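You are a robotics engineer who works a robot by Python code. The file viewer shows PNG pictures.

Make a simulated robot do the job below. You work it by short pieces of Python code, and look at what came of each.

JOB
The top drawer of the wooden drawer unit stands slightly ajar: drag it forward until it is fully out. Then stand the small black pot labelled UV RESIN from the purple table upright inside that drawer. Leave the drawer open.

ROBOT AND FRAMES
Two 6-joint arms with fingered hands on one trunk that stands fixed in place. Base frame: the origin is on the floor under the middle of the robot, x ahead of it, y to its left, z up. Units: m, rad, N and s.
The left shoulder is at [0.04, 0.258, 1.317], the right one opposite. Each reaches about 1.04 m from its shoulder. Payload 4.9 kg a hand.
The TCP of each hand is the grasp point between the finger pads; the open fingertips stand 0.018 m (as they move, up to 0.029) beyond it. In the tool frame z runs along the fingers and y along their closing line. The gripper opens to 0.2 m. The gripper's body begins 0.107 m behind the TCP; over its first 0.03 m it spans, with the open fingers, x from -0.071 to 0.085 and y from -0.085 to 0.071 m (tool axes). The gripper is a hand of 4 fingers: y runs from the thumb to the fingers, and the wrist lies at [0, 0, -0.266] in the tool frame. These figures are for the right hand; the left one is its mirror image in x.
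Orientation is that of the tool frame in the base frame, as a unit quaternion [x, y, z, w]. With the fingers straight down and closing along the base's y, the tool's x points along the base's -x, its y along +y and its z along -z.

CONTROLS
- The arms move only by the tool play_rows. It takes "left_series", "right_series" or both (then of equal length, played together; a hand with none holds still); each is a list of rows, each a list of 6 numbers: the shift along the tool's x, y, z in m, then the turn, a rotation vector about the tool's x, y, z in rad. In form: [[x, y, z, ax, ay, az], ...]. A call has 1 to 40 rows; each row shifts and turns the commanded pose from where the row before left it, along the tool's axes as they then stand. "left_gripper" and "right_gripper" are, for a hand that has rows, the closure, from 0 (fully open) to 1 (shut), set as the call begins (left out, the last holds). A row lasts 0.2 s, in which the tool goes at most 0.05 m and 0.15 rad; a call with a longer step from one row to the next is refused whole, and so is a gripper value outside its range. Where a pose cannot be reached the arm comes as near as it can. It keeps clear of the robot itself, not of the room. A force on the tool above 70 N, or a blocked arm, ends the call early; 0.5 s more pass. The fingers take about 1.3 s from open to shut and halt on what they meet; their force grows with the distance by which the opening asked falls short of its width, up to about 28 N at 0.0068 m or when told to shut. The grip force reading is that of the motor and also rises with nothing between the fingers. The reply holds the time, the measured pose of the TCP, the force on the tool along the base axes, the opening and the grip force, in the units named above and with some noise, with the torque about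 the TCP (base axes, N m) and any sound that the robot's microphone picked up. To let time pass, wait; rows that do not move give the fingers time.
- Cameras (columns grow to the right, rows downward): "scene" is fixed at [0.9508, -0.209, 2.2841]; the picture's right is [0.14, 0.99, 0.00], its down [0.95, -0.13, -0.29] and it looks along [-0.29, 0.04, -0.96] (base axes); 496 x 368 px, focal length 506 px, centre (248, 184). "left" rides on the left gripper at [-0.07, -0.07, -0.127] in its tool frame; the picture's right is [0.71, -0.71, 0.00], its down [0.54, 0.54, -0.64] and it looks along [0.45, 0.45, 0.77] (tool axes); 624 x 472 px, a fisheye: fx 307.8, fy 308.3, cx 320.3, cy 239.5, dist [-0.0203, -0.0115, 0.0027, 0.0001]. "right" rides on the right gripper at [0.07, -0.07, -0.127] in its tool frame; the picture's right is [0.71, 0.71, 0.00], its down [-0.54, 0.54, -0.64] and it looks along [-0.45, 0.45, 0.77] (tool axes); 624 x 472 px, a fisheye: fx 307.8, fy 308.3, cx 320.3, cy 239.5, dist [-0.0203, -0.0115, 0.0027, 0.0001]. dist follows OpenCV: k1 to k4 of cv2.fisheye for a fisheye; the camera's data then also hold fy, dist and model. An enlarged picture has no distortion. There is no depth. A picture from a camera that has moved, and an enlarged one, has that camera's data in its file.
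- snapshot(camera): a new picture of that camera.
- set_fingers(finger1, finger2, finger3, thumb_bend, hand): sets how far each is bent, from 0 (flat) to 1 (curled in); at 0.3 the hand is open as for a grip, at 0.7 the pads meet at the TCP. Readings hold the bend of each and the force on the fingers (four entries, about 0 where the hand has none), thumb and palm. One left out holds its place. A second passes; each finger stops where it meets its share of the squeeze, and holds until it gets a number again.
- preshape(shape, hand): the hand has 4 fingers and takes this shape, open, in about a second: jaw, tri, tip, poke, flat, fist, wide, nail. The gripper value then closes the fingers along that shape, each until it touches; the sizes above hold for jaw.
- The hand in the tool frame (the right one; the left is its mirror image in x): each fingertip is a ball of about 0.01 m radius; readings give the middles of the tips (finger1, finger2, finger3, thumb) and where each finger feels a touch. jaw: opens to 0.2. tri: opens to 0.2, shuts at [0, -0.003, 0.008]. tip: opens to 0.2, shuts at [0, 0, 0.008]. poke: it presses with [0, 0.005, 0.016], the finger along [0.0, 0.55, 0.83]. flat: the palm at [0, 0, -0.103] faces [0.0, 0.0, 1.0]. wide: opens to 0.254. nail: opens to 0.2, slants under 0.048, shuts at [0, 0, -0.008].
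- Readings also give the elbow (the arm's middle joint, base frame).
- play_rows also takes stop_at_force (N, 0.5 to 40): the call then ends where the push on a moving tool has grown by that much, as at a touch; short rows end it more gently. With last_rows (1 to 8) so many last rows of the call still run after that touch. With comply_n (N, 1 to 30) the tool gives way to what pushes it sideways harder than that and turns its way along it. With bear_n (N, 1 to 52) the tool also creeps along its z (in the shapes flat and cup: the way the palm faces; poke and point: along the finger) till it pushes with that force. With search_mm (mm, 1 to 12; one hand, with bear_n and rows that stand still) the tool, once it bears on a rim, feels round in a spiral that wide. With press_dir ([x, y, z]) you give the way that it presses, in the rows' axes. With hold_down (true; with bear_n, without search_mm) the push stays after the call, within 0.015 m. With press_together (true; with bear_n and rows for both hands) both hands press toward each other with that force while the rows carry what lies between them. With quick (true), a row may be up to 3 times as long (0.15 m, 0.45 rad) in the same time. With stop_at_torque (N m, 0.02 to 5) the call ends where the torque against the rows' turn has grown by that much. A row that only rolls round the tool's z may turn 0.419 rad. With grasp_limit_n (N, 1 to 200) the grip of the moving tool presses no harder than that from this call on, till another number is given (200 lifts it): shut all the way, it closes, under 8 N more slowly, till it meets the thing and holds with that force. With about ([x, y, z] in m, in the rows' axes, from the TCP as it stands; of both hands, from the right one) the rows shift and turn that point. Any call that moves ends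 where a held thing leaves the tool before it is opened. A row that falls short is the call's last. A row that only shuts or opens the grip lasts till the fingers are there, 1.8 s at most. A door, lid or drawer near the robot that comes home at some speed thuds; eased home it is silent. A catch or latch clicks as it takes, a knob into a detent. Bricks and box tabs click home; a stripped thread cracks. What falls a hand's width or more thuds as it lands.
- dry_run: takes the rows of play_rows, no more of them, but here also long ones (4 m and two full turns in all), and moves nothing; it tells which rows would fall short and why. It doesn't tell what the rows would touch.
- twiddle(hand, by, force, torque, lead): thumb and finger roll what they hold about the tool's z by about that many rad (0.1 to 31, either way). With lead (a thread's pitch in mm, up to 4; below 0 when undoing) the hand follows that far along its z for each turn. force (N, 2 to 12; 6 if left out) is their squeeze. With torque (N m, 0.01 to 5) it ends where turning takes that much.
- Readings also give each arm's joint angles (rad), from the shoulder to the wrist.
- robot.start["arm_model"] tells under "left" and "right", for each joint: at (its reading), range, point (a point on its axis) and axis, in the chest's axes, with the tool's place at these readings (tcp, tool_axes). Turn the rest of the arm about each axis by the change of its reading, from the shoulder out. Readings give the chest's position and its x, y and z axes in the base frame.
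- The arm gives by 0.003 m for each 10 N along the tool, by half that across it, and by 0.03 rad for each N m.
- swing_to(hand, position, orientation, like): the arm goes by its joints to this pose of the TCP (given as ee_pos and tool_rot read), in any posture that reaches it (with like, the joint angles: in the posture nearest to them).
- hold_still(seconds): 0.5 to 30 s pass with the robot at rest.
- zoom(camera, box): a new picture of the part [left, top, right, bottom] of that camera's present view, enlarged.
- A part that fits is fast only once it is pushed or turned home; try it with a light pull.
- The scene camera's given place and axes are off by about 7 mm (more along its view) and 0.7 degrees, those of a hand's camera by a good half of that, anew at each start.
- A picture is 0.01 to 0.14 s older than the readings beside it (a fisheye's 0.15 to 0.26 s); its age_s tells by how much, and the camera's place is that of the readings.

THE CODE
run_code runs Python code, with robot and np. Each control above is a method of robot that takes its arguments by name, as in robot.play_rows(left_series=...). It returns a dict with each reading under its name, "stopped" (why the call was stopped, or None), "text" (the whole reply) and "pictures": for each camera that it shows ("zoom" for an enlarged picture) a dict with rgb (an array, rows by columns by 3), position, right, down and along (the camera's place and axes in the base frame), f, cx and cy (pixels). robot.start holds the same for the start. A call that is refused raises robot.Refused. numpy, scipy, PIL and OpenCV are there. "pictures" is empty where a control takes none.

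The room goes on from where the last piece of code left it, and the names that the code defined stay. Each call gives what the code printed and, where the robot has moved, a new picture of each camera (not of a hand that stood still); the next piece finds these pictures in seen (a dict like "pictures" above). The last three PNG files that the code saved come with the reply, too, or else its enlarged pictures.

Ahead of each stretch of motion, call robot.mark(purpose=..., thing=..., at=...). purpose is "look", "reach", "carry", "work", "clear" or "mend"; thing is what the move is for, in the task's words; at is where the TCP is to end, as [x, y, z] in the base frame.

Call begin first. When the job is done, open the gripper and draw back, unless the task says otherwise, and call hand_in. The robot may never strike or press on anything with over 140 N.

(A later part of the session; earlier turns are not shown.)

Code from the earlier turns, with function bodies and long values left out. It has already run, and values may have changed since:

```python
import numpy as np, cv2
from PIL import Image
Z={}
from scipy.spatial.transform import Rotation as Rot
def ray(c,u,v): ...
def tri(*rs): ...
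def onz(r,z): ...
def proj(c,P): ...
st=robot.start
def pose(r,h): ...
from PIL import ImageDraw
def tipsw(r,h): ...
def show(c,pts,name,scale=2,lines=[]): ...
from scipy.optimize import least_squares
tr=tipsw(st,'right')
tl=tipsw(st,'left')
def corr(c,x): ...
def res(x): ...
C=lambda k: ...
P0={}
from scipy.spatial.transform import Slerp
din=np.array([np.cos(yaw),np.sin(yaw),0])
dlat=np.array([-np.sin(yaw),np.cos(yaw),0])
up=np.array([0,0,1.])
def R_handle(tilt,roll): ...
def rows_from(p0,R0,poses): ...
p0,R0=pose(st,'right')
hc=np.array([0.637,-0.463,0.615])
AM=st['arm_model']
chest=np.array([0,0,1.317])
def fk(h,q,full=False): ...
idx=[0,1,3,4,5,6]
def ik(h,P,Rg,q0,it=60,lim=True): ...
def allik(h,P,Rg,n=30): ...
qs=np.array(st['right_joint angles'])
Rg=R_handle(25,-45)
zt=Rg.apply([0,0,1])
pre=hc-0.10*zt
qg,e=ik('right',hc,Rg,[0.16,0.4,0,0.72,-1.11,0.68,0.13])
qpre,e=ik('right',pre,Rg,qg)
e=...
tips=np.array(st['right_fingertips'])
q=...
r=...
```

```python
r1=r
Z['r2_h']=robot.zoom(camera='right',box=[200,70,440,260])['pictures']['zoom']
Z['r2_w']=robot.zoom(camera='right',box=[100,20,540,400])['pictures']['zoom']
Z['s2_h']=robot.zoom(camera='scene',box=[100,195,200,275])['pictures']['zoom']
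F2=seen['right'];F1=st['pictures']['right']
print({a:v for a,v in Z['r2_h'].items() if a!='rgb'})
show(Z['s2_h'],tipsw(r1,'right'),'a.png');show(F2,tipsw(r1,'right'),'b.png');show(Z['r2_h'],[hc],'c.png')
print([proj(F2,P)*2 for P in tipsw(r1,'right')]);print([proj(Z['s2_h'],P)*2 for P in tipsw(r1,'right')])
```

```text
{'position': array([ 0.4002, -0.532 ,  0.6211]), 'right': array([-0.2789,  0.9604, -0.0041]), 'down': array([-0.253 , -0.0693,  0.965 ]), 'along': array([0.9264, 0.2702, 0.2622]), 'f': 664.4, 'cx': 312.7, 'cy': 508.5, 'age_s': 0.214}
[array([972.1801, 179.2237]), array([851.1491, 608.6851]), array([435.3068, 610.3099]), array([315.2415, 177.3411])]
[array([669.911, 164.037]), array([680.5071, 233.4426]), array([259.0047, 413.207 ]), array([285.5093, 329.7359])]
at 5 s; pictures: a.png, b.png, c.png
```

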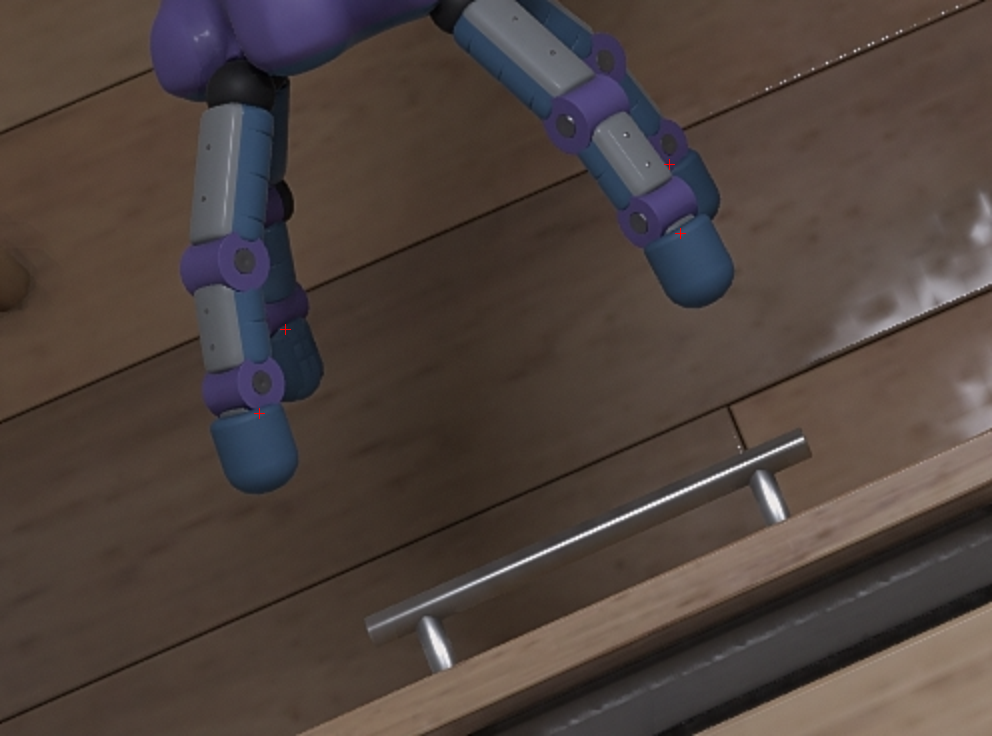

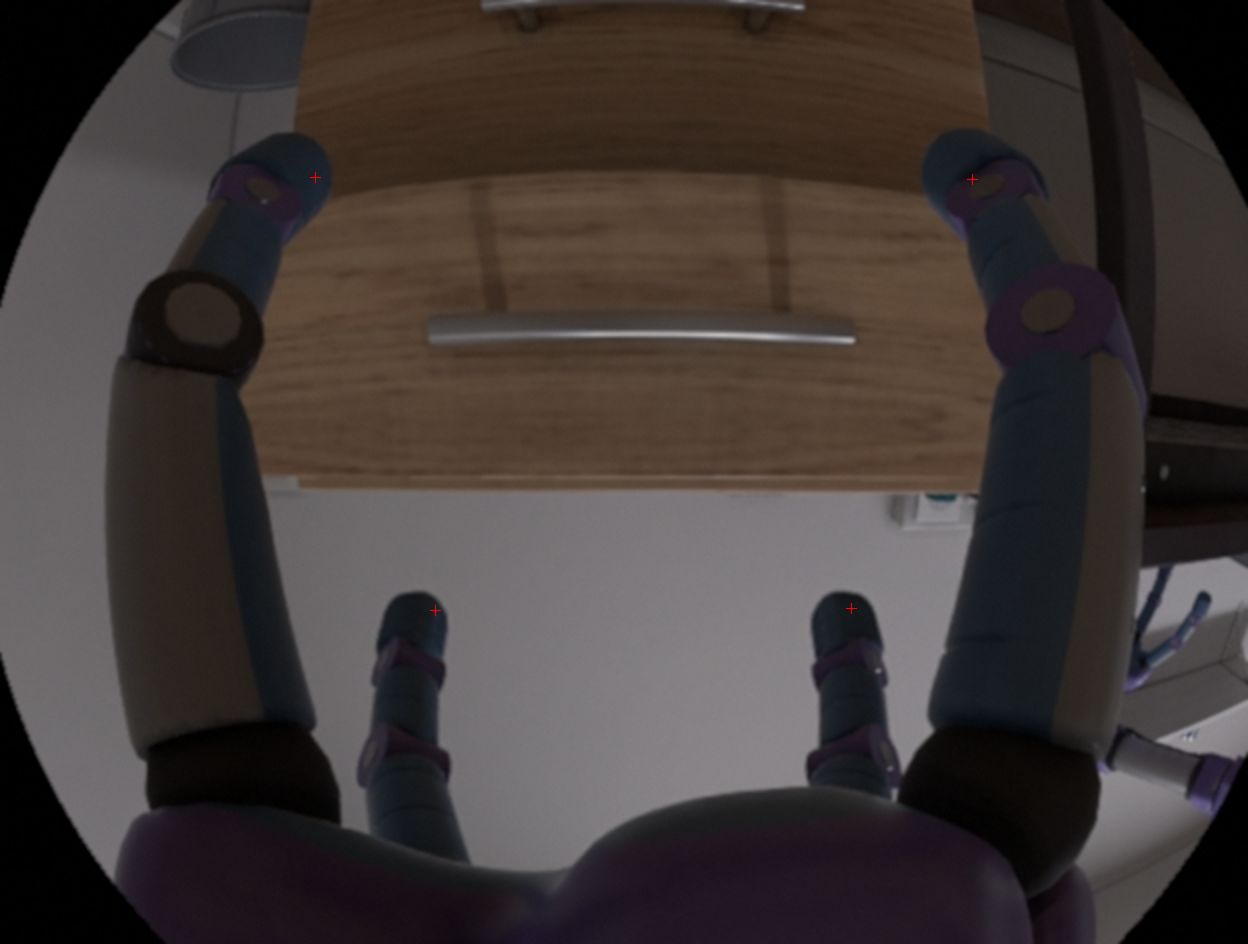

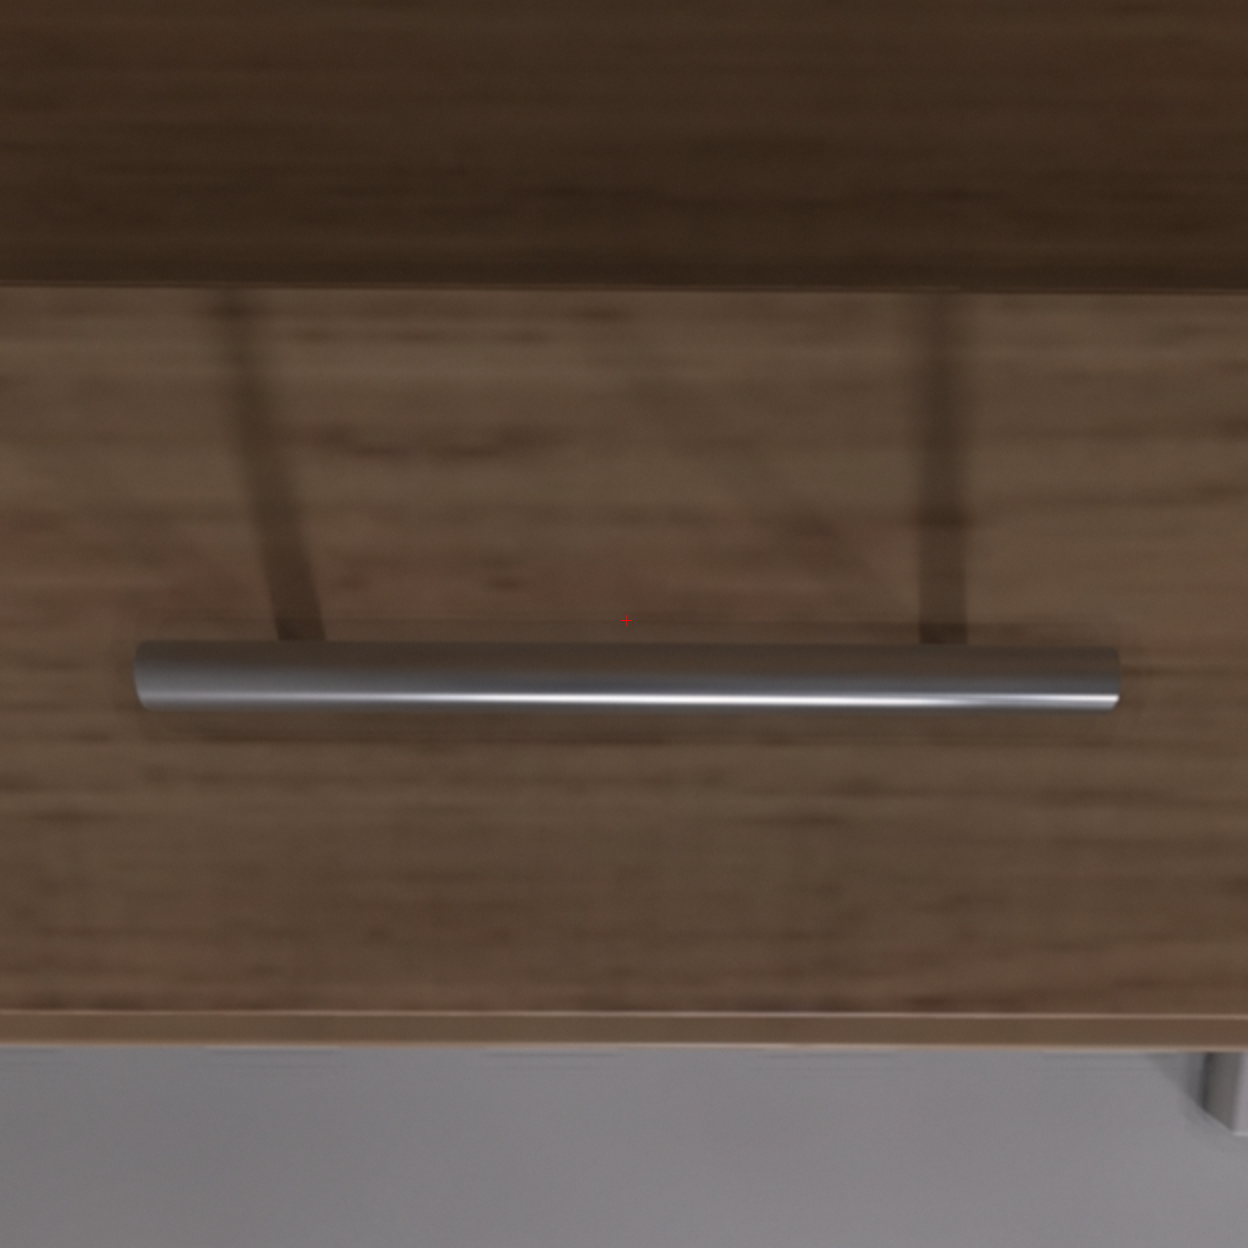

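```python
tw=tipsw(r1,'right');ims=[]
for i,P in enumerate(tw):
    u,v=proj(F2,P)
    c=robot.zoom(camera='right',box=[int(u-45),int(v-40),int(u+35),int(v+40)])['pictures']['zoom'];Z['tip%d'%i]=c
    im=Image.fromarray(np.clip(c['rgb'].astype(float)*1.8,0,255).astype(np.uint8));d=ImageDraw.Draw(im)
    a,b=proj(c,P);d.line([a-8,b,a+8,b],fill=(255,0,0));d.line([a,b-8,a,b+8],fill=(255,0,0))
    # outline of a 0.012 ball
    o=np.array(c['position']);n=(P-o)/np.linalg.norm(P-o);e1=np.cross(n,[0,0,1]);e1/=np.linalg.norm(e1);e2=np.cross(n,e1)
    d.line([tuple(proj(c,P+0.012*(np.cos(t)*e1+np.sin(t)*e2))) for t in np.linspace(0,2*np.pi,40)],fill=(0,255,0))
    ims.append(np.array(im));print(i,a,b,c['f'])
Image.fromarray(np.vstack([np.hstack(ims[:2]),np.hstack(ims[2:])])).save('a.png')
```

```text
0 283.7597447245505 365.79842619043734 1209.3
1 326.1223431347108 293.64950686271413 1964.4
2 381.3223230653697 287.2214196691011 1910.7
3 408.4376672494292 381.1465193375153 1146.7
at 5 s; pictures: a.png
```

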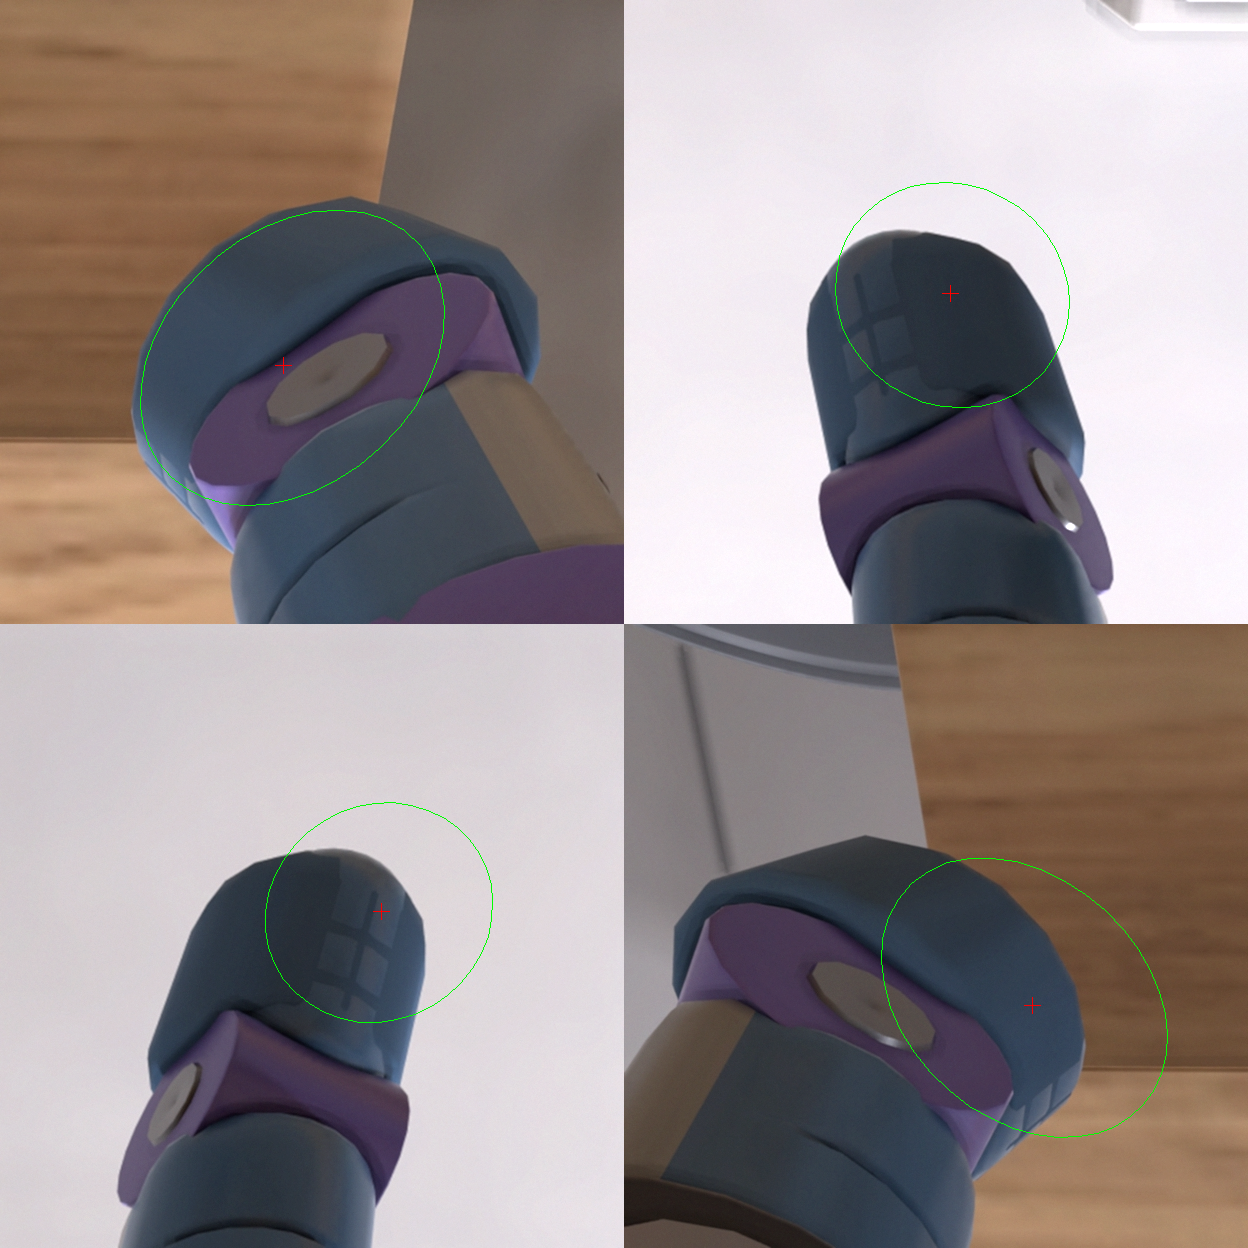

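```python
Rcam=np.array([[0.7071,0.7071,0],[-0.5417,0.5417,-0.6428],[-0.4545,0.4545,0.7660]]).T
def corrh(c,x):
    # correction in the camera's own axes
    c=dict(c);M=np.c_[c['right'],c['down'],c['along']]
    c['position']=np.array(c['position'])+M@x[3:6];M2=M@Rot.from_rotvec(x[:3]).as_matrix()
    c['right'],c['down'],c['along']=M2[:,0],M2[:,1],M2[:,2];return c
Z['F2']=F2;Z['F1']=F1
# (picture, u, v, sigma px)
OB={'hL':[('s_h',73,237,2),('r_h',84,249,2),('r2_h',139/2,675/2,1.5),('s2_h',370/2,630/2,2)],
    'hR':[('s_h',363,111,2),('r_h',532,235,2),('r2_h',1115/2,679/2,1.5),('s2_h',805/2,442/2,2)],
    'fLo':[('s_drawer',31,203,1.5),('r_dr',58,365,1.5)],'fRo':[('s_drawer',383,49,1.5),('r_dr',543,351,1.5)],
    'fLi':[('s_drawer',35,217,1.5),('r_dr',61,380,1.5)],'fRi':[('s_drawer',388,62,1.5),('r_dr',540,366,1.5)],
    'tL':[('s_drawer',42,251,1.5),('r_dr',66,433,1.5)],'tR':[('s_drawer',404,91,1.5),('r_dr',536,421,1.5)],
    'knot':[('s_drawer',213,266,1.5),('r_dr',248,497,1.5)]}
init={'hL':P0['hL'],'hR':P0['hR'],'fLo':P0['frontL_out'],'fRo':P0['frontR_out'],'fLi':P0['frontL_in'],'fRi':P0['frontR_in'],'tL':P0['topL'],'tR':P0['topR'],'knot':P0['knot']}
zs=np.array([0,0,-1.]);z1=Rg.apply([0,0,1])
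KN=[('s_rh',tr[0],zs,299,60,3),('s_rh',tr[1],zs,364.5,243.5,3),('s_rh',tr[2],zs,158.5,321.5,3),('s_lh',tl[0],zs,260.5,331,3),('s_lh',tl[2],zs,196,56,3),('s_lh',tl[3],zs,89,209.5,3),('s_base',np.array([0,0,0.04]),0*zs,247.7,170.7,5),
    ('s2_h',tw[1],z1,698/2,272/2,3),('s2_h',tw[2],z1,260/2,456/2,3),
    ('tip0',tw[0],z1,280,366,15),('tip1',tw[1],z1,291,338,10),('tip2',tw[2],z1,320,331,10),('tip3',tw[3],z1,322,385,15)]
def cam(k,x): return corr(Z[k],x[:6]) if k.startswith('s') else corrh(Z[k],x[6:12])
def linedist(c,A,B,u,v):
    a,b=proj(c,A),proj(c,B);t=(b-a)/np.linalg.norm(b-a);w=np.array([u,v])-a;return t[0]*w[1]-t[1]*w[0]
def BA(OB,init,KN,extra=None):
    names=list(OB)
    def res(x):
        r=[];Pn={n:x[13+3*i:16+3*i] for i,n in enumerate(names)};cs={}
        def cc(k):
            if k not in cs: cs[k]=cam(k,x)
            return cs[k]
        for n in names:
            for k,u,v,s in OB[n]: r+=list((proj(cc(k),Pn[n])-(u,v))/s)
        for k,P,zz,u,v,s in KN: r+=list((proj(cc(k),P+zz*x[12])-(u,v))/s)
        if extra: r+=extra(Pn,cc)
        return np.r_[r,x[:3]/0.008,x[3:6]/0.007,x[6:9]/0.005,x[9:12]/0.003,x[12]/0.003]
    x0=np.r_[np.zeros(13),np.concatenate([init[n] for n in names])]
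    s=least_squares(res,x0,x_scale=0.01);x=s.x;sd=np.sqrt(np.diag(np.linalg.inv(s.jac.T@s.jac)))
    print('cost',s.cost,'x',x[:13],'maxres',np.abs(s.fun).max())
    Pn={n:x[13+3*i:16+3*i] for i,n in enumerate(names)}
    for i,n in enumerate(names):print(n,Pn[n],sd[13+3*i:16+3*i])
    return x[:13],Pn
def extra(P,cc):
    r=[(P[a][2]-P[b][2])/0.0005 for a,b in(('hL','hR'),('fLo','fRo'),('fLi','fRi'),('fLo','fLi'),('tL','tR'),('tL','knot'))]
    c=cc('r2_h')
    r+=[linedist(c,P['fLo'],P['fRo'],5,1010/2)/1.5,linedist(c,P['fLo'],P['fRo'],620,1016/2)/1.5,linedist(c,P['tL'],P['tR'],5,1044/2)/1.5,linedist(c,P['tL'],P['tR'],580,1050/2)/1.5]
    return r
X,PN=BA(OB,init,KN,extra)
hc2=(PN['hL']+PN['hR'])/2;print('handle',hc2,np.linalg.norm(PN['hL']-PN['hR']))
for a,b in(('hL','hR'),('fLo','fRo'),('tL','tR')):
    d=PN[b]-PN[a];print(np.rad2deg(np.arctan2(-d[0],d[1])),((PN[a]+PN[b])/2-hc2)@din,((PN[a]+PN[b])/2-hc2)@dlat)
c=cam('r2_h',X);print('bar dia',35/c['f']*((hc2-c['position'])@c['along']))
```

```text
cost 15.76200585021025 x [ 0.0009  0.0093  0.004  -0.0003 -0.0017 -0.0018  0.001   0.0098  0.0013
  0.0027 -0.003   0.0047 -0.0005] maxres 1.966162037431705
hL [ 0.6545 -0.54    0.6228] [0.0012 0.0008 0.0008]
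hR [ 0.6071 -0.3788  0.6227] [0.0011 0.0008 0.0008]
fLo [ 0.73   -0.6571  0.6932] [0.0014 0.0013 0.001 ]
fRo [ 0.6076 -0.2407  0.6932] [0.0014 0.0013 0.001 ]
fLi [ 0.7461 -0.6534  0.6933] [0.0015 0.0013 0.0011]
fRi [ 0.6229 -0.2352  0.6932] [0.0014 0.0014 0.0012]
tL [ 0.7872 -0.6405  0.7185] [0.0014 0.0013 0.0011]
tR [ 0.6649 -0.2225  0.7185] [0.0014 0.0013 0.0011]
knot [ 0.8289 -0.4544  0.7185] [0.0016 0.0014 0.0012]
handle [ 0.6308 -0.4594  0.6227] 0.16794146027416876
16.40421187928362 0.0 0.0
16.387026148060848 0.03940970045694521 -0.00038353680546169373
16.30568704461454 0.09919011406890639 0.0005617428763568334
bar dia 0.012064953198218485
at 5 s; pictures: none, as the robot has not moved
```

```python
yaw=np.deg2rad(16.38)
din=np.array([np.cos(yaw),np.sin(yaw),0]); dlat=np.array([-np.sin(yaw),np.cos(yaw),0])
Rg2=R_handle(25,-45);zt=Rg2.apply([0,0,1])
tg=hc2+0.002*zt
mid=tg-0.04*zt
def bez(pts,s):
    pts=[np.array(p,float) for p in pts]
    while len(pts)>1: pts=[a+(b-a)*s for a,b in zip(pts[:-1],pts[1:])]
    return pts[0]
def sm(s): return s*s*(3-2*s)
sl=Slerp([0,1],Rot.concatenate([Rg,Rg2]));n=11
poses=[(bez([pre,tg-0.06*zt,tg-0.03*zt,tg],sm((i+1)/n)),sl(min(1,2*(i+1)/n))) for i in range(n)]
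rows=rows_from(pre,Rg,poses)
print(robot.dry_run(right_series=rows)['text'])
robot.mark(purpose='reach',thing='handle of the top drawer',at=[float(v) for v in tg])
r=robot.play_rows(right_series=rows,right_gripper=0.77)
def rep(r,h='right'):
    print('t',r['time'],'stopped',r['stopped'])
    for l in r['text'].split('\n'):
        if not l.startswith(('left_','chest','time')):print(l)
rep(r);print('target',tg,Rg2.as_quat())
cmd=(tg,Rg2)
```

```text
every row is in reach
right fingertips at the last pose, as now bent (base frame): [[0.587, -0.392, 0.549], [0.649, -0.374, 0.688], [0.693, -0.521, 0.688], [0.63, -0.541, 0.548]]
t 7.8 stopped None
right_ee_pos: [0.6333, -0.4571, 0.6207]
right_tool_rot: [0.209, 0.817, 0.273, 0.464]
right_ft_force: [-0.2, 0.3, -0.1]
right_torque: [0.02, 0.01, 0.02]
right_opening: 0.0509
right_grip_force: 10.1
right_shape: jaw
right_bend: [0.63, 0.63, 0.63, 0.59]
right_finger forces: [0.0, 0.0, 0.0, 0.0, 0.1, 0.0]
right_fingertips: [[0.0281, -0.0002, 0.006], [-0.0003, 0.0278, 0.0053], [-0.0279, -0.0005, 0.0064], [0.0009, -0.0375, 0.0073]]
right_joint angles: [0.11, 0.407, 0.0, 0.798, -1.124, 0.649, 0.18]
right_elbow: [0.1092, -0.4033, 0.9792]
right joints allow a turn about the tool's z of: [2.793, -3.142]
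target [ 0.6326 -0.4589  0.6219] [0.2085 0.8172 0.2742 0.462 ]
at 8 s; pictures: scene, right
```

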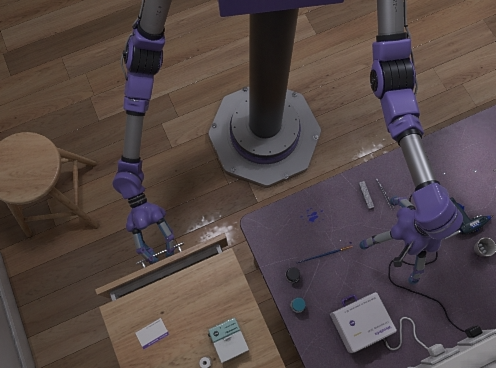

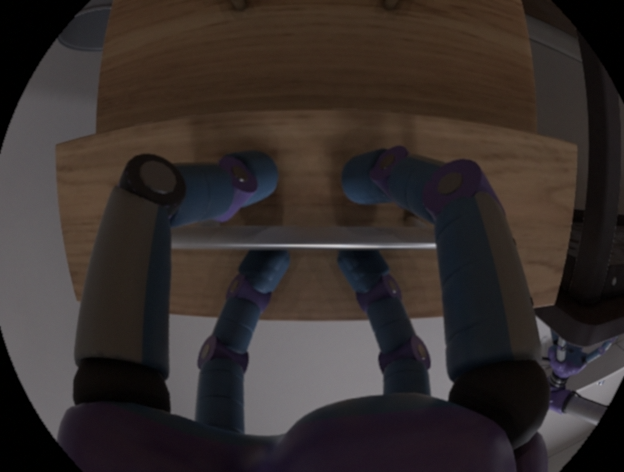

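```python
r2=r
Z['r3_h']=robot.zoom(camera='right',box=[190,120,450,330])['pictures']['zoom']
Z['s3_h']=robot.zoom(camera='scene',box=[120,215,200,275])['pictures']['zoom']
tw2=tipsw(r2,'right')
show(cam('r3_h',X),tw2,'a.png',1,[[PN['hL'],PN['hR']],[PN['fLo'],PN['fRo']]]);show(cam('s3_h',X),tw2,'b.png',2,[[PN['hL'],PN['hR']],[PN['fLo'],PN['fRo']]])
print([((t-hc2)@din,(t-hc2)[2]) for t in tw2])
```

```text
[(np.float64(0.00011779335336394469), np.float64(-0.022763945530676843)), (np.float64(0.016269124353280037), np.float64(0.01370702015846248)), (np.float64(0.01693249943598885), np.float64(0.012907485195750468)), (np.float64(-0.0018546749354304546), np.float64(-0.029659614639913068))]
at 8 s; pictures: a.png, b.png
```

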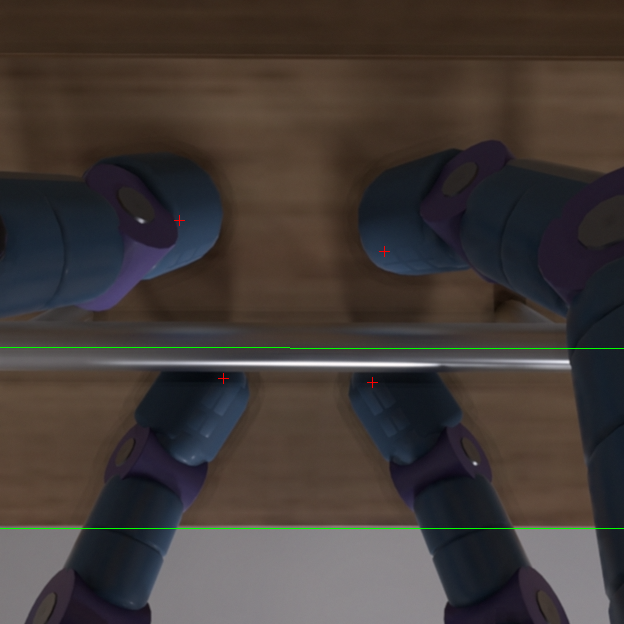

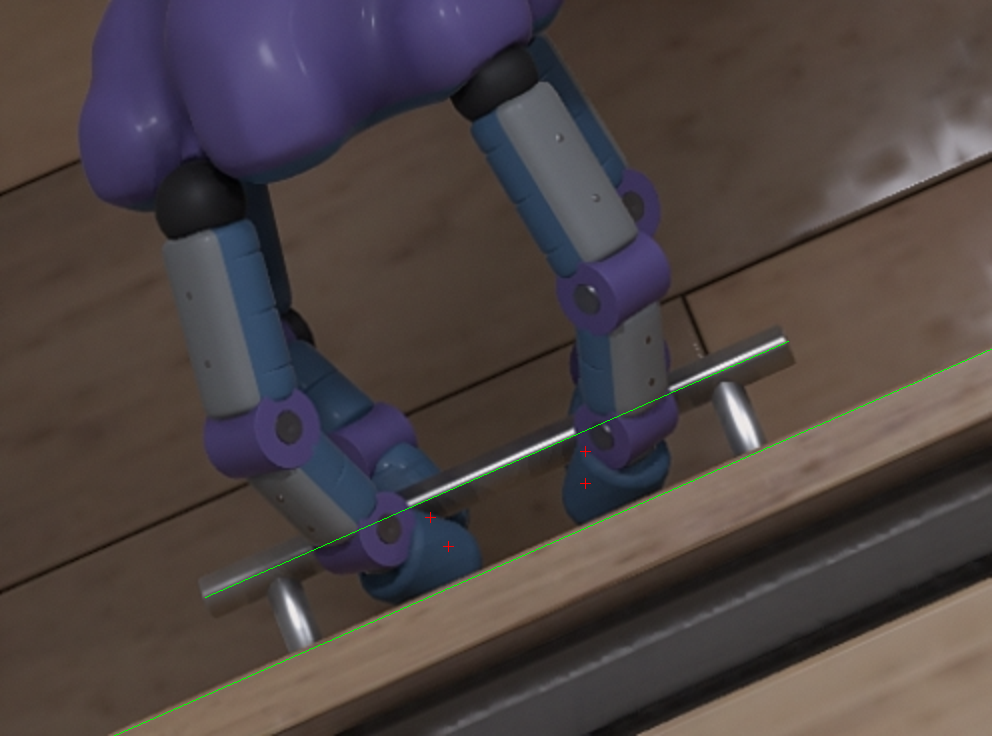

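```python
c=cam('F1',X)
print('back edge',[ (onz(ray(c,u,v),0.7185)-hc2)@din for u,v in ((280,376),(340,378),(400,376))])
robot.mark(purpose='work',thing='top drawer: grip its handle',at=[float(v) for v in tg])
r=robot.play_rows(right_series=[[0]*6],right_gripper=1.0)
rep(r)
```

```text
back edge [np.float64(0.6624444618399071), np.float64(0.6825282477875094), np.float64(0.7006177188871505)]
t 10.2 stopped None
right_ee_pos: [0.6335, -0.4571, 0.6209]
right_tool_rot: [0.21, 0.817, 0.272, 0.464]
right_ft_force: [2.8, 1.8, 0.4]
right_mean force: [1.1, 0.22, 0.08]
right_torque: [-0.01, -0.01, 0.02]
right_opening: 0.0063
right_grip_force: 28.6
right_shape: jaw
right_bend: [0.7, 0.7, 0.7, 0.68]
right_finger forces: [0.0, 0.0, 0.1, 0.0, 0.0, 0.0]
right_fingertips: [[0.0091, -0.0008, 0.0083], [-0.0001, 0.0101, 0.0081], [-0.0095, -0.0011, 0.0082], [0.0001, -0.0132, 0.0072]]
right_joint angles: [0.117, 0.405, 0.0, 0.785, -1.122, 0.654, 0.173]
right_elbow: [0.1118, -0.4027, 0.9815]
right joints allow a turn about the tool's z of: [2.793, -3.142]
at 10 s; pictures: scene, right
```

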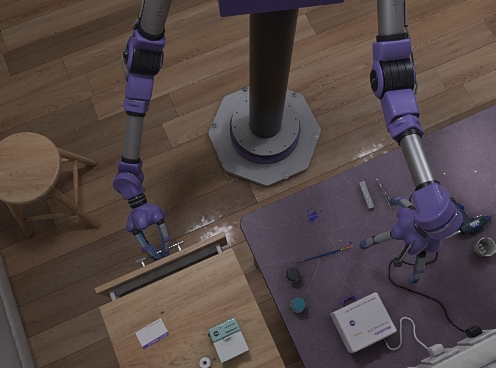

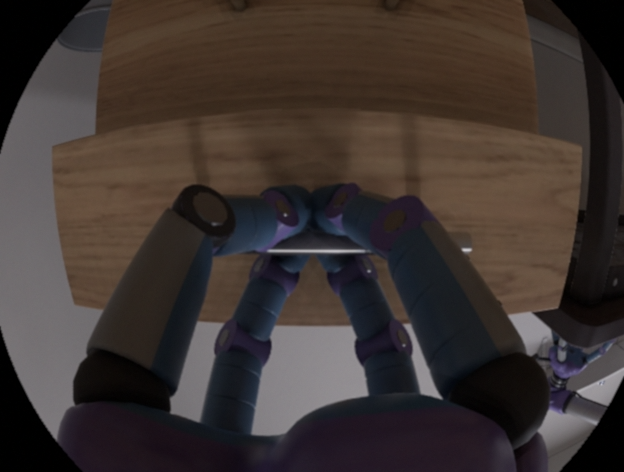

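```python
steps=np.array([0.004,0.010,0.016,0.02,0.02,0.02,0.02,0.02,0.018,0.014,0.008])
p=cmd[0].copy();poses=[]
for s in steps: p=p-s*din;poses.append((p.copy(),cmd[1]))
robot.mark(purpose='work',thing='top drawer: pull it out',at=[float(v) for v in tg-0.33*din])
r=robot.play_rows(right_series=rows_from(*cmd,poses))
cmd=poses[-1];rep(r);print(cmd[0])
```

```text
t 12.8 stopped None
right_ee_pos: [0.4729, -0.5046, 0.6201]
right_tool_rot: [0.21, 0.817, 0.272, 0.464]
right_ft_force: [3.6, 0.5, -0.7]
right_torque: [0.06, 0.01, 0.02]
right_opening: 0.0072
right_grip_force: 28.1
right_shape: jaw
right_bend: [0.71, 0.71, 0.71, 0.67]
right_finger forces: [0.0, 0.0, 0.0, 0.1, 0.0, 0.0]
right_fingertips: [[0.008, -0.001, 0.0071], [0.0006, 0.0081, 0.0066], [-0.0083, -0.0015, 0.0074], [0.0004, -0.0118, 0.0058]]
right_joint angles: [-0.314, 0.565, 0.0, 1.091, -0.719, 0.667, -0.021]
right_elbow: [-0.0262, -0.4558, 1.007]
right joints allow a turn about the tool's z of: [2.967, -2.967]
[ 0.4695 -0.5068  0.6219]
at 13 s; pictures: scene, right
```

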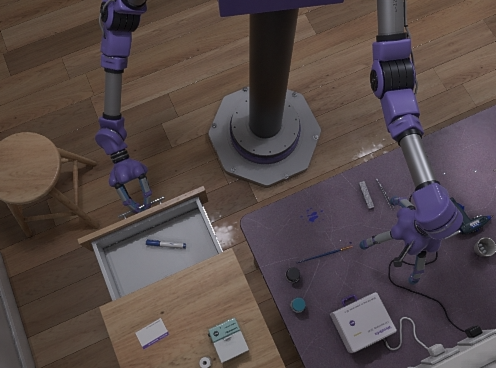

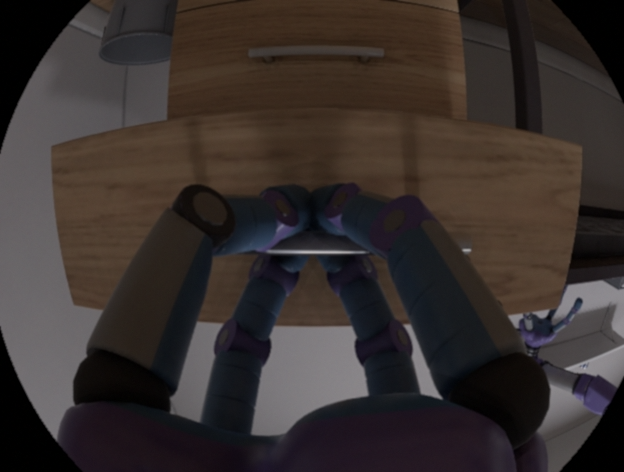

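```python
p=cmd[0].copy();poses=[]
for s in [0.01]*30: p=p-s*din;poses.append((p.copy(),cmd[1]))
rows=rows_from(*cmd,poses)
print(robot.dry_run(right_series=rows)['text'])
r=robot.play_rows(right_series=rows,stop_at_force=10)
rep(r);pm,Rm=pose(r,'right');print('pulled',(tg-pm)@din)
```

```text
every row is in reach
right fingertips at the last pose, as now bent (base frame): [[0.183, -0.586, 0.613], [0.187, -0.583, 0.623], [0.19, -0.596, 0.622], [0.185, -0.599, 0.611]]
t 23.1 stopped stopped in row 25 (right hand): the force on the tool changed by as much as was asked; the commanded pose now lies on the row's line, as far along as the tool got
right_ee_pos: [0.2505, -0.5706, 0.6199]
right_tool_rot: [0.209, 0.816, 0.272, 0.464]
right_ft_force: [3.6, -0.3, -0.6]
right_torque: [0.04, 0.02, 0.03]
right_opening: 0.0072
right_grip_force: 28.2
right_shape: jaw
right_bend: [0.71, 0.71, 0.71, 0.67]
right_finger forces: [0.0, 0.1, 0.1, 0.0, 0.0, 0.0]
right_fingertips: [[0.008, -0.001, 0.0071], [0.0024, 0.0081, 0.0073], [-0.0081, -0.0021, 0.0059], [0.0004, -0.0118, 0.0058]]
right_joint angles: [-0.707, 0.691, 0.0, 1.063, -0.319, 1.014, -0.485]
right_elbow: [-0.1203, -0.4954, 1.0736]
right joints allow a turn about the tool's z of: [3.491, -2.443]
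stopped in row 25 (right hand): the force on the tool changed by as much as was asked; the commanded pose now lies on the row's line, as far along as the tool got
pulled 0.3980477367630199
at 23 s; pictures: scene, right
```

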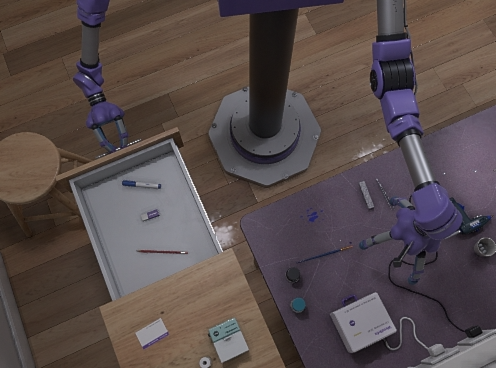

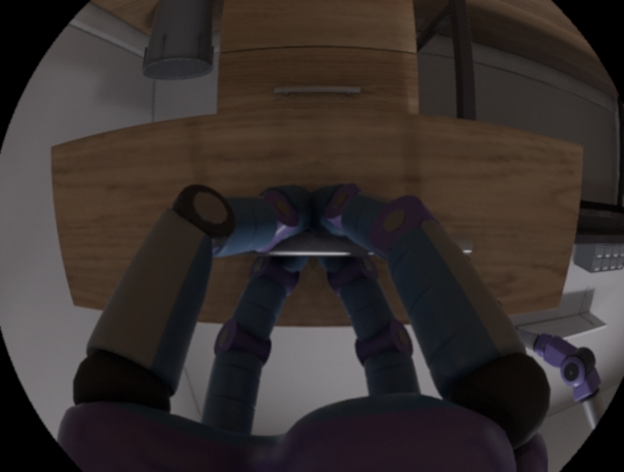

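```python
r3=r
Z['s4_d']=robot.zoom(camera='scene',box=[40,115,250,315])['pictures']['zoom']
Z['s4_st']=robot.zoom(camera='scene',box=[0,120,130,240])['pictures']['zoom']
a=st['pictures']['scene']['rgb'].astype(int);b=seen['scene']['rgb'].astype(int)
Image.fromarray(np.clip(np.abs(a-b)*4,0,255).astype(np.uint8)).resize((992,736)).save('c.png')
show(cam('s4_d',X),[],'a.png',2);show(cam('s4_st',X),[],'b.png',2)
```

```text
at 23 s; pictures: c.png, a.png, b.png
```

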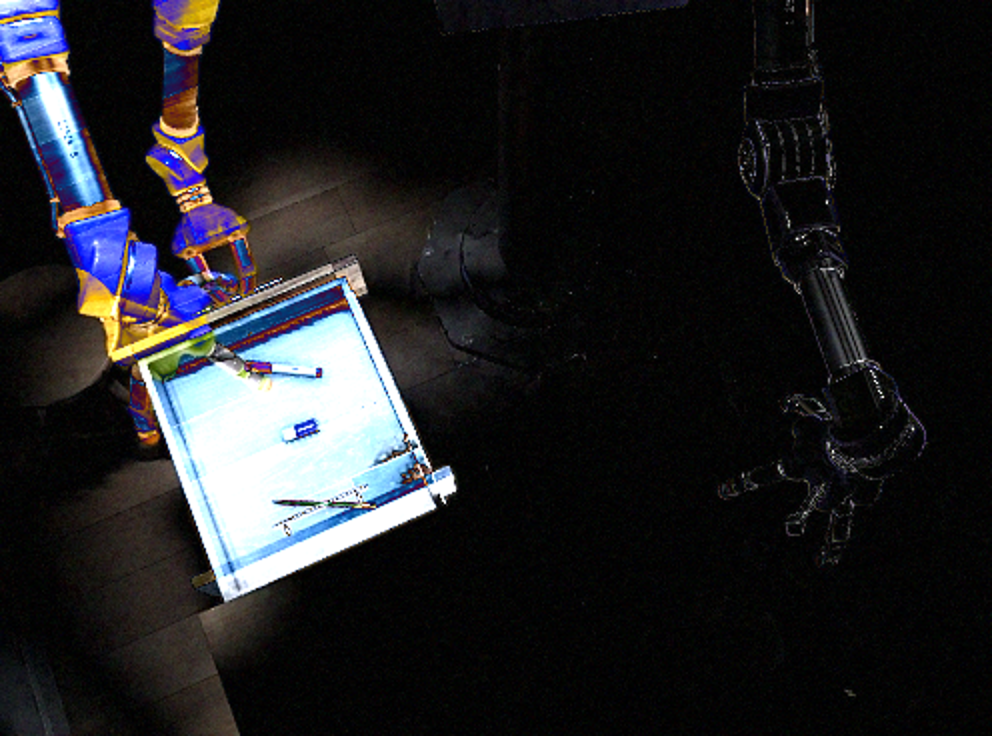

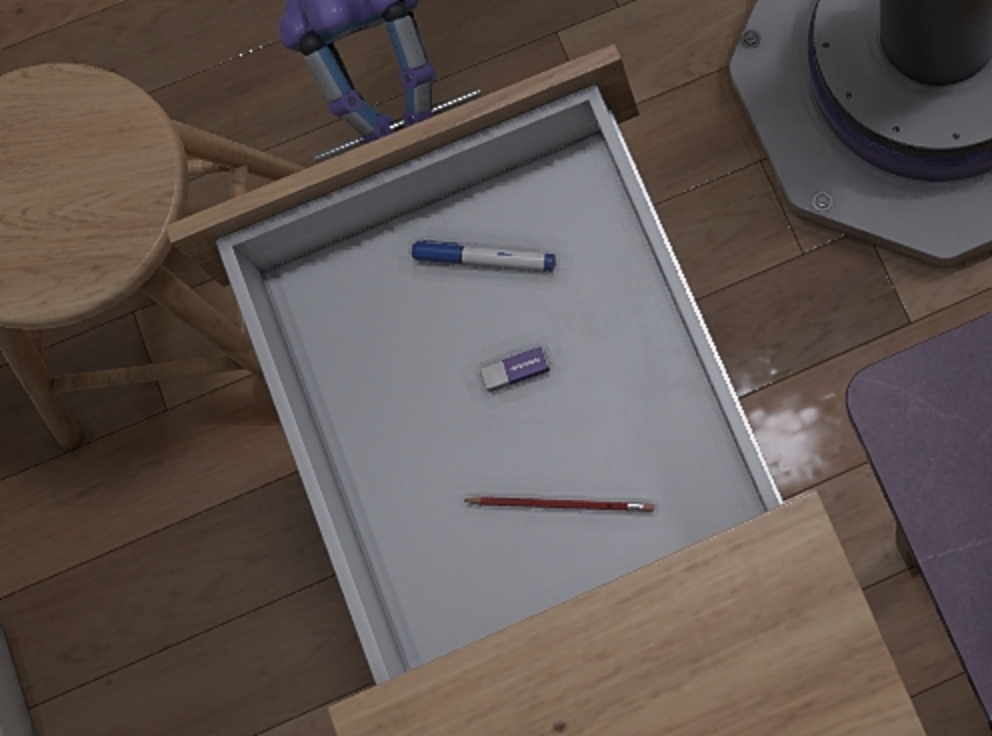

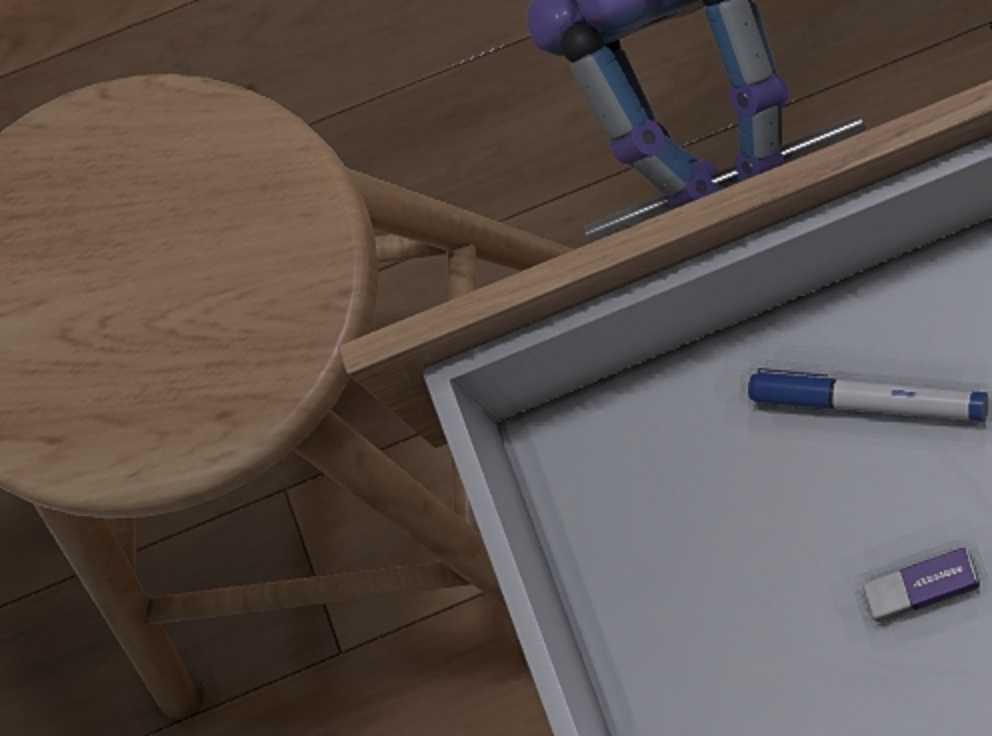

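```python
c=cam('s4_st',X)
Z['s_start']=st['pictures']['scene'];cs=cam('s_start',X)
fA=onz(ray(cam('s_rh',X),468/2,707/2),0);fB=onz(ray(c,180/2,700/2),0);fC=onz(ray(cs,93,164),0)
print(fA,fB,fC,np.linalg.norm(fA-fB),np.linalg.norm(fA-fC),np.linalg.norm(fB-fC));ctr=(fB+fC)/2;print('centre',ctr)
edge=[(160,76),(260,98),(335,165),(362,260),(340,350),(280,435),(200,485),(100,497),(30,480),(60,100)]
for zz in (0.45,0.5,0.55,0.6,0.65,0.7):
    E=np.array([onz(ray(c,u/2,v/2),zz)[:2] for u,v in edge]);s=np.linalg.lstsq(np.c_[2*E,np.ones(len(E))],(E**2).sum(1),rcond=None)[0]
    rad=np.sqrt(s[2]+s[0]**2+s[1]**2);print(zz,s[:2],rad)
cd=cam('s4_d',X)
fl=onz(ray(c,341/2,347/2),0.6932);fr=onz(ray(cd,613/2,43/2),0.6932);print(fl,fr,(PN['fLo']-fl)@din,(PN['fRo']-fr)@din,(PN['fLo']-fl)@dlat,(PN['fRo']-fr)@dlat)
```

```text
[ 0.3437 -0.8355  0.    ] [ 0.3407 -1.1404  0.    ] [ 0.038  -0.8354  0.    ] 0.30495227790091495 0.30578581939244726 0.4297403082739446
centre [ 0.1893 -0.9879  0.    ]
0.45 [ 0.1895 -0.9806] 0.13979790693745273
0.5 [ 0.2103 -0.9596] 0.13598302253986053
0.55 [ 0.2311 -0.9386] 0.13216813814225803
0.6 [ 0.2518 -0.9176] 0.12835325374466502
0.65 [ 0.2726 -0.8966] 0.12453836934706593
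0.7 [ 0.2933 -0.8756] 0.12072348494946844
[ 0.3424 -0.7703  0.6932] [ 0.2186 -0.3557  0.6932] 0.4037684873115457 0.4056561099352946 -0.0007128920328297968 0.0005918963832316974
at 23 s; pictures: none, as the robot has not moved
```

```python
pm,Rm=pose(r,'right')
d_t=Rg2.inv().apply(-din)
robot.mark(purpose='work',thing='top drawer: check that it is at its end stop',at=[float(v) for v in pm-0.003*din])
r=robot.play_rows(right_series=[[float(v) for v in np.r_[0.002*d_t,0,0,0]]]*8,stop_at_force=17)
rep(r);pm2,_=pose(r,'right');print('moved',(pm-pm2)@din)
Z['s5_st']=robot.zoom(camera='scene',box=[0,120,130,240])['pictures']['zoom']
a=Z['s4_st']['rgb'].astype(int);b=Z['s5_st']['rgb'].astype(int)
Image.fromarray(np.clip(np.abs(a-b)*4,0,255).astype(np.uint8)).resize((992,736)).save('c.png')
```

```text
t 24.9 stopped stopped in row 7 (right hand): the force on the tool changed by as much as was asked; the commanded pose now lies on the row's line, as far along as the tool got
right_ee_pos: [0.25, -0.5706, 0.6202]
right_tool_rot: [0.209, 0.815, 0.277, 0.463]
right_ft_force: [4.3, 0.5, -0.2]
right_torque: [0.05, -0.03, -0.04]
right_opening: 0.0072
right_grip_force: 28.1
right_shape: jaw
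right_bend: [0.71, 0.71, 0.71, 0.67]
right_finger forces: [0.0, 0.0, 0.0, 0.0, 0.1, 0.1]
right_fingertips: [[0.008, -0.001, 0.0071], [0.0024, 0.0081, 0.0073], [-0.0081, -0.0021, 0.0059], [0.0004, -0.0118, 0.0058]]
right_joint angles: [-0.703, 0.691, 0.0, 1.054, -0.332, 1.028, -0.48]
right_elbow: [-0.1196, -0.4954, 1.0759]
right joints allow a turn about the tool's z of: [3.491, -2.443]
stopped in row 7 (right hand): the force on the tool changed by as much as was asked; the commanded pose now lies on the row's line, as far along as the tool got
moved 0.0004797062359270219
at 25 s; pictures: scene, c.png
```

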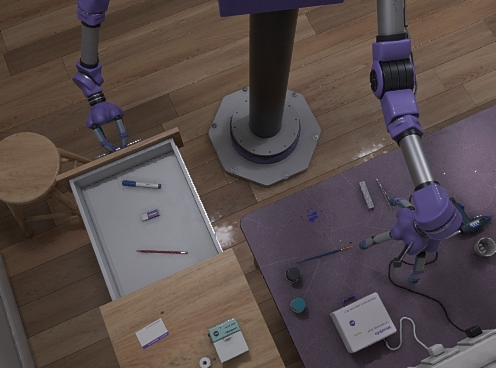

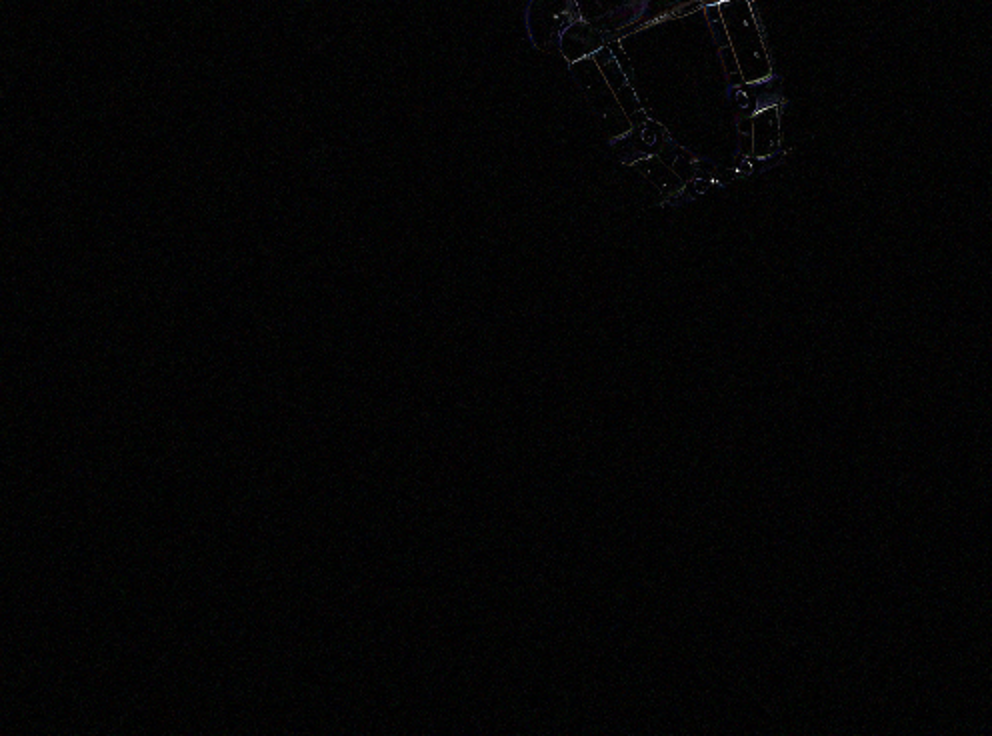

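```python
r4=r
OUT=0.4045
o_d=(PN['fLi']+PN['fRi'])/2-OUT*din; o_d[2]=0
def dc(P): return np.array([(P-o_d)@din,(P-o_d)@dlat,P[2]])
cd=cam('s4_d',X);c=cam('s4_st',X)
def shifted(rr): return (rr[0]-OUT*din,rr[1])
pmk,e=tri(shifted(ray(cam('r_h',X),319,488)),ray(c,833/2,392/2));print('marker cap joint',dc(pmk),e)
pmk,e=tri(shifted(ray(cam('r_h',X),470,550)),ray(c,969/2,405/2));print('marker end',dc(pmk),e)
for zz in (0.66,0.67,0.68): print('wall top',zz,dc(onz(ray(c,424/2,370/2),zz)),dc(onz(ray(c,452/2,378/2),zz)),dc(onz(ray(cd,597/2,86/2),zz)))
for zz in (0.56,0.57,0.58,0.59): print('floor corner',zz,dc(onz(ray(c,498/2,423/2),zz)),dc(onz(ray(cd,601/2,133/2),zz)))
for nme,uv in dict(mk0=(412,250),mk1=(556,263),er0=(480,369),er1=(489,392),er2=(550,371),er3=(541,347),pe0=(464,500),pe1=(655,508)).items(): print(nme,dc(onz(ray(cd,uv[0]/2,uv[1]/2),0.585)))
cp=cam('s_pot2',X)
print('brush end',*tri(ray(Z['l_br'],409,97),ray(cp,256,46)))
print('ferrule',*tri(ray(Z['l_br'],104,455),ray(cam('s_file',X),212,319)))
pot=onz(ray(cp,241,104),0.80);print('pot',pot)
def R_down(az,tilt,roll):
    a=np.deg2rad(az);t=np.deg2rad(tilt);f=np.array([np.cos(a),np.sin(a),0])
    zt=f*np.sin(t)-up*np.cos(t);yt=f*np.cos(t)+up*np.sin(t)
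    return Rot.from_matrix(np.c_[np.cross(yt,zt),yt,zt])*Rot.from_rotvec([0,0,np.deg2rad(roll)])
for tilt in (8,10,12,15,20):
    print(tilt,[q.round(2) for q in allik('right',np.r_[pot[:2],0.785],R_down(16,tilt,-45),12)])
```

```text
marker cap joint [0.0794 0.01   0.5942] [0.0012911766367325317, 0.0012911766367323385]
marker end [0.1178 0.0795 0.5937] [0.0029751154214594237, 0.0029751154214593483]
wall top 0.66 [ 0.0004 -0.1864  0.66  ] [ 0.0112 -0.1738  0.66  ] [0.0016 0.1877 0.66  ]
wall top 0.67 [ 0.0049 -0.1843  0.67  ] [ 0.0156 -0.1718  0.67  ] [0.0061 0.1875 0.67  ]
wall top 0.68 [ 0.0094 -0.1823  0.68  ] [ 0.02   -0.1698  0.68  ] [0.0105 0.1873 0.68  ]
floor corner 0.56 [ 0.0043 -0.1781  0.56  ] [0.0053 0.1751 0.56  ]
floor corner 0.57 [ 0.0085 -0.1762  0.57  ] [0.0095 0.175  0.57  ]
floor corner 0.58 [ 0.0126 -0.1743  0.58  ] [0.0137 0.1748 0.58  ]
floor corner 0.59 [ 0.0168 -0.1724  0.59  ] [0.0179 0.1747 0.59  ]
mk0 [ 0.0529 -0.0346  0.585 ]
mk1 [0.1217 0.0864 0.585 ]
er0 [ 0.1895 -0.0165  0.585 ]
er1 [ 0.2137 -0.0167  0.585 ]
er2 [0.2183 0.0426 0.585 ]
er3 [0.1931 0.0433 0.585 ]
pe0 [ 0.2995 -0.0736  0.585 ]
pe1 [0.3784 0.0835 0.585 ]
brush end [ 0.738  -0.0339  0.7508] [0.004163025731058685, 0.004163025731058475]
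ferrule [0.7169 0.1075 0.7579] [0.005065308303546484, 0.005065308303546518]
pot [ 0.7772 -0.0528  0.8   ]
8 []
10 [array([ 0.98, -0.26,  0.  ,  0.41,  2.58,  1.46,  1.89]), array([ 0.98, -0.26,  0.  ,  0.41,  0.28, -1.46, -0.4 ])]
12 [array([ 0.9 , -0.26,  0.  ,  0.54,  2.56,  1.49,  1.87]), array([ 0.9 , -0.26,  0.  ,  0.54,  0.28, -1.49, -0.41])]
15 [array([ 0.82, -0.27,  0.  ,  0.68,  2.55,  1.49,  1.85]), array([ 0.82, -0.27,  0.  ,  0.68,  0.27, -1.49, -0.43])]
20 [array([ 0.71, -0.28,  0.  ,  0.84,  2.55,  1.45,  1.84]), array([ 0.71, -0.28,  0.  ,  0.84,  0.25, -1.45, -0.47])]
at 25 s; pictures: none, as the robot has not moved
```

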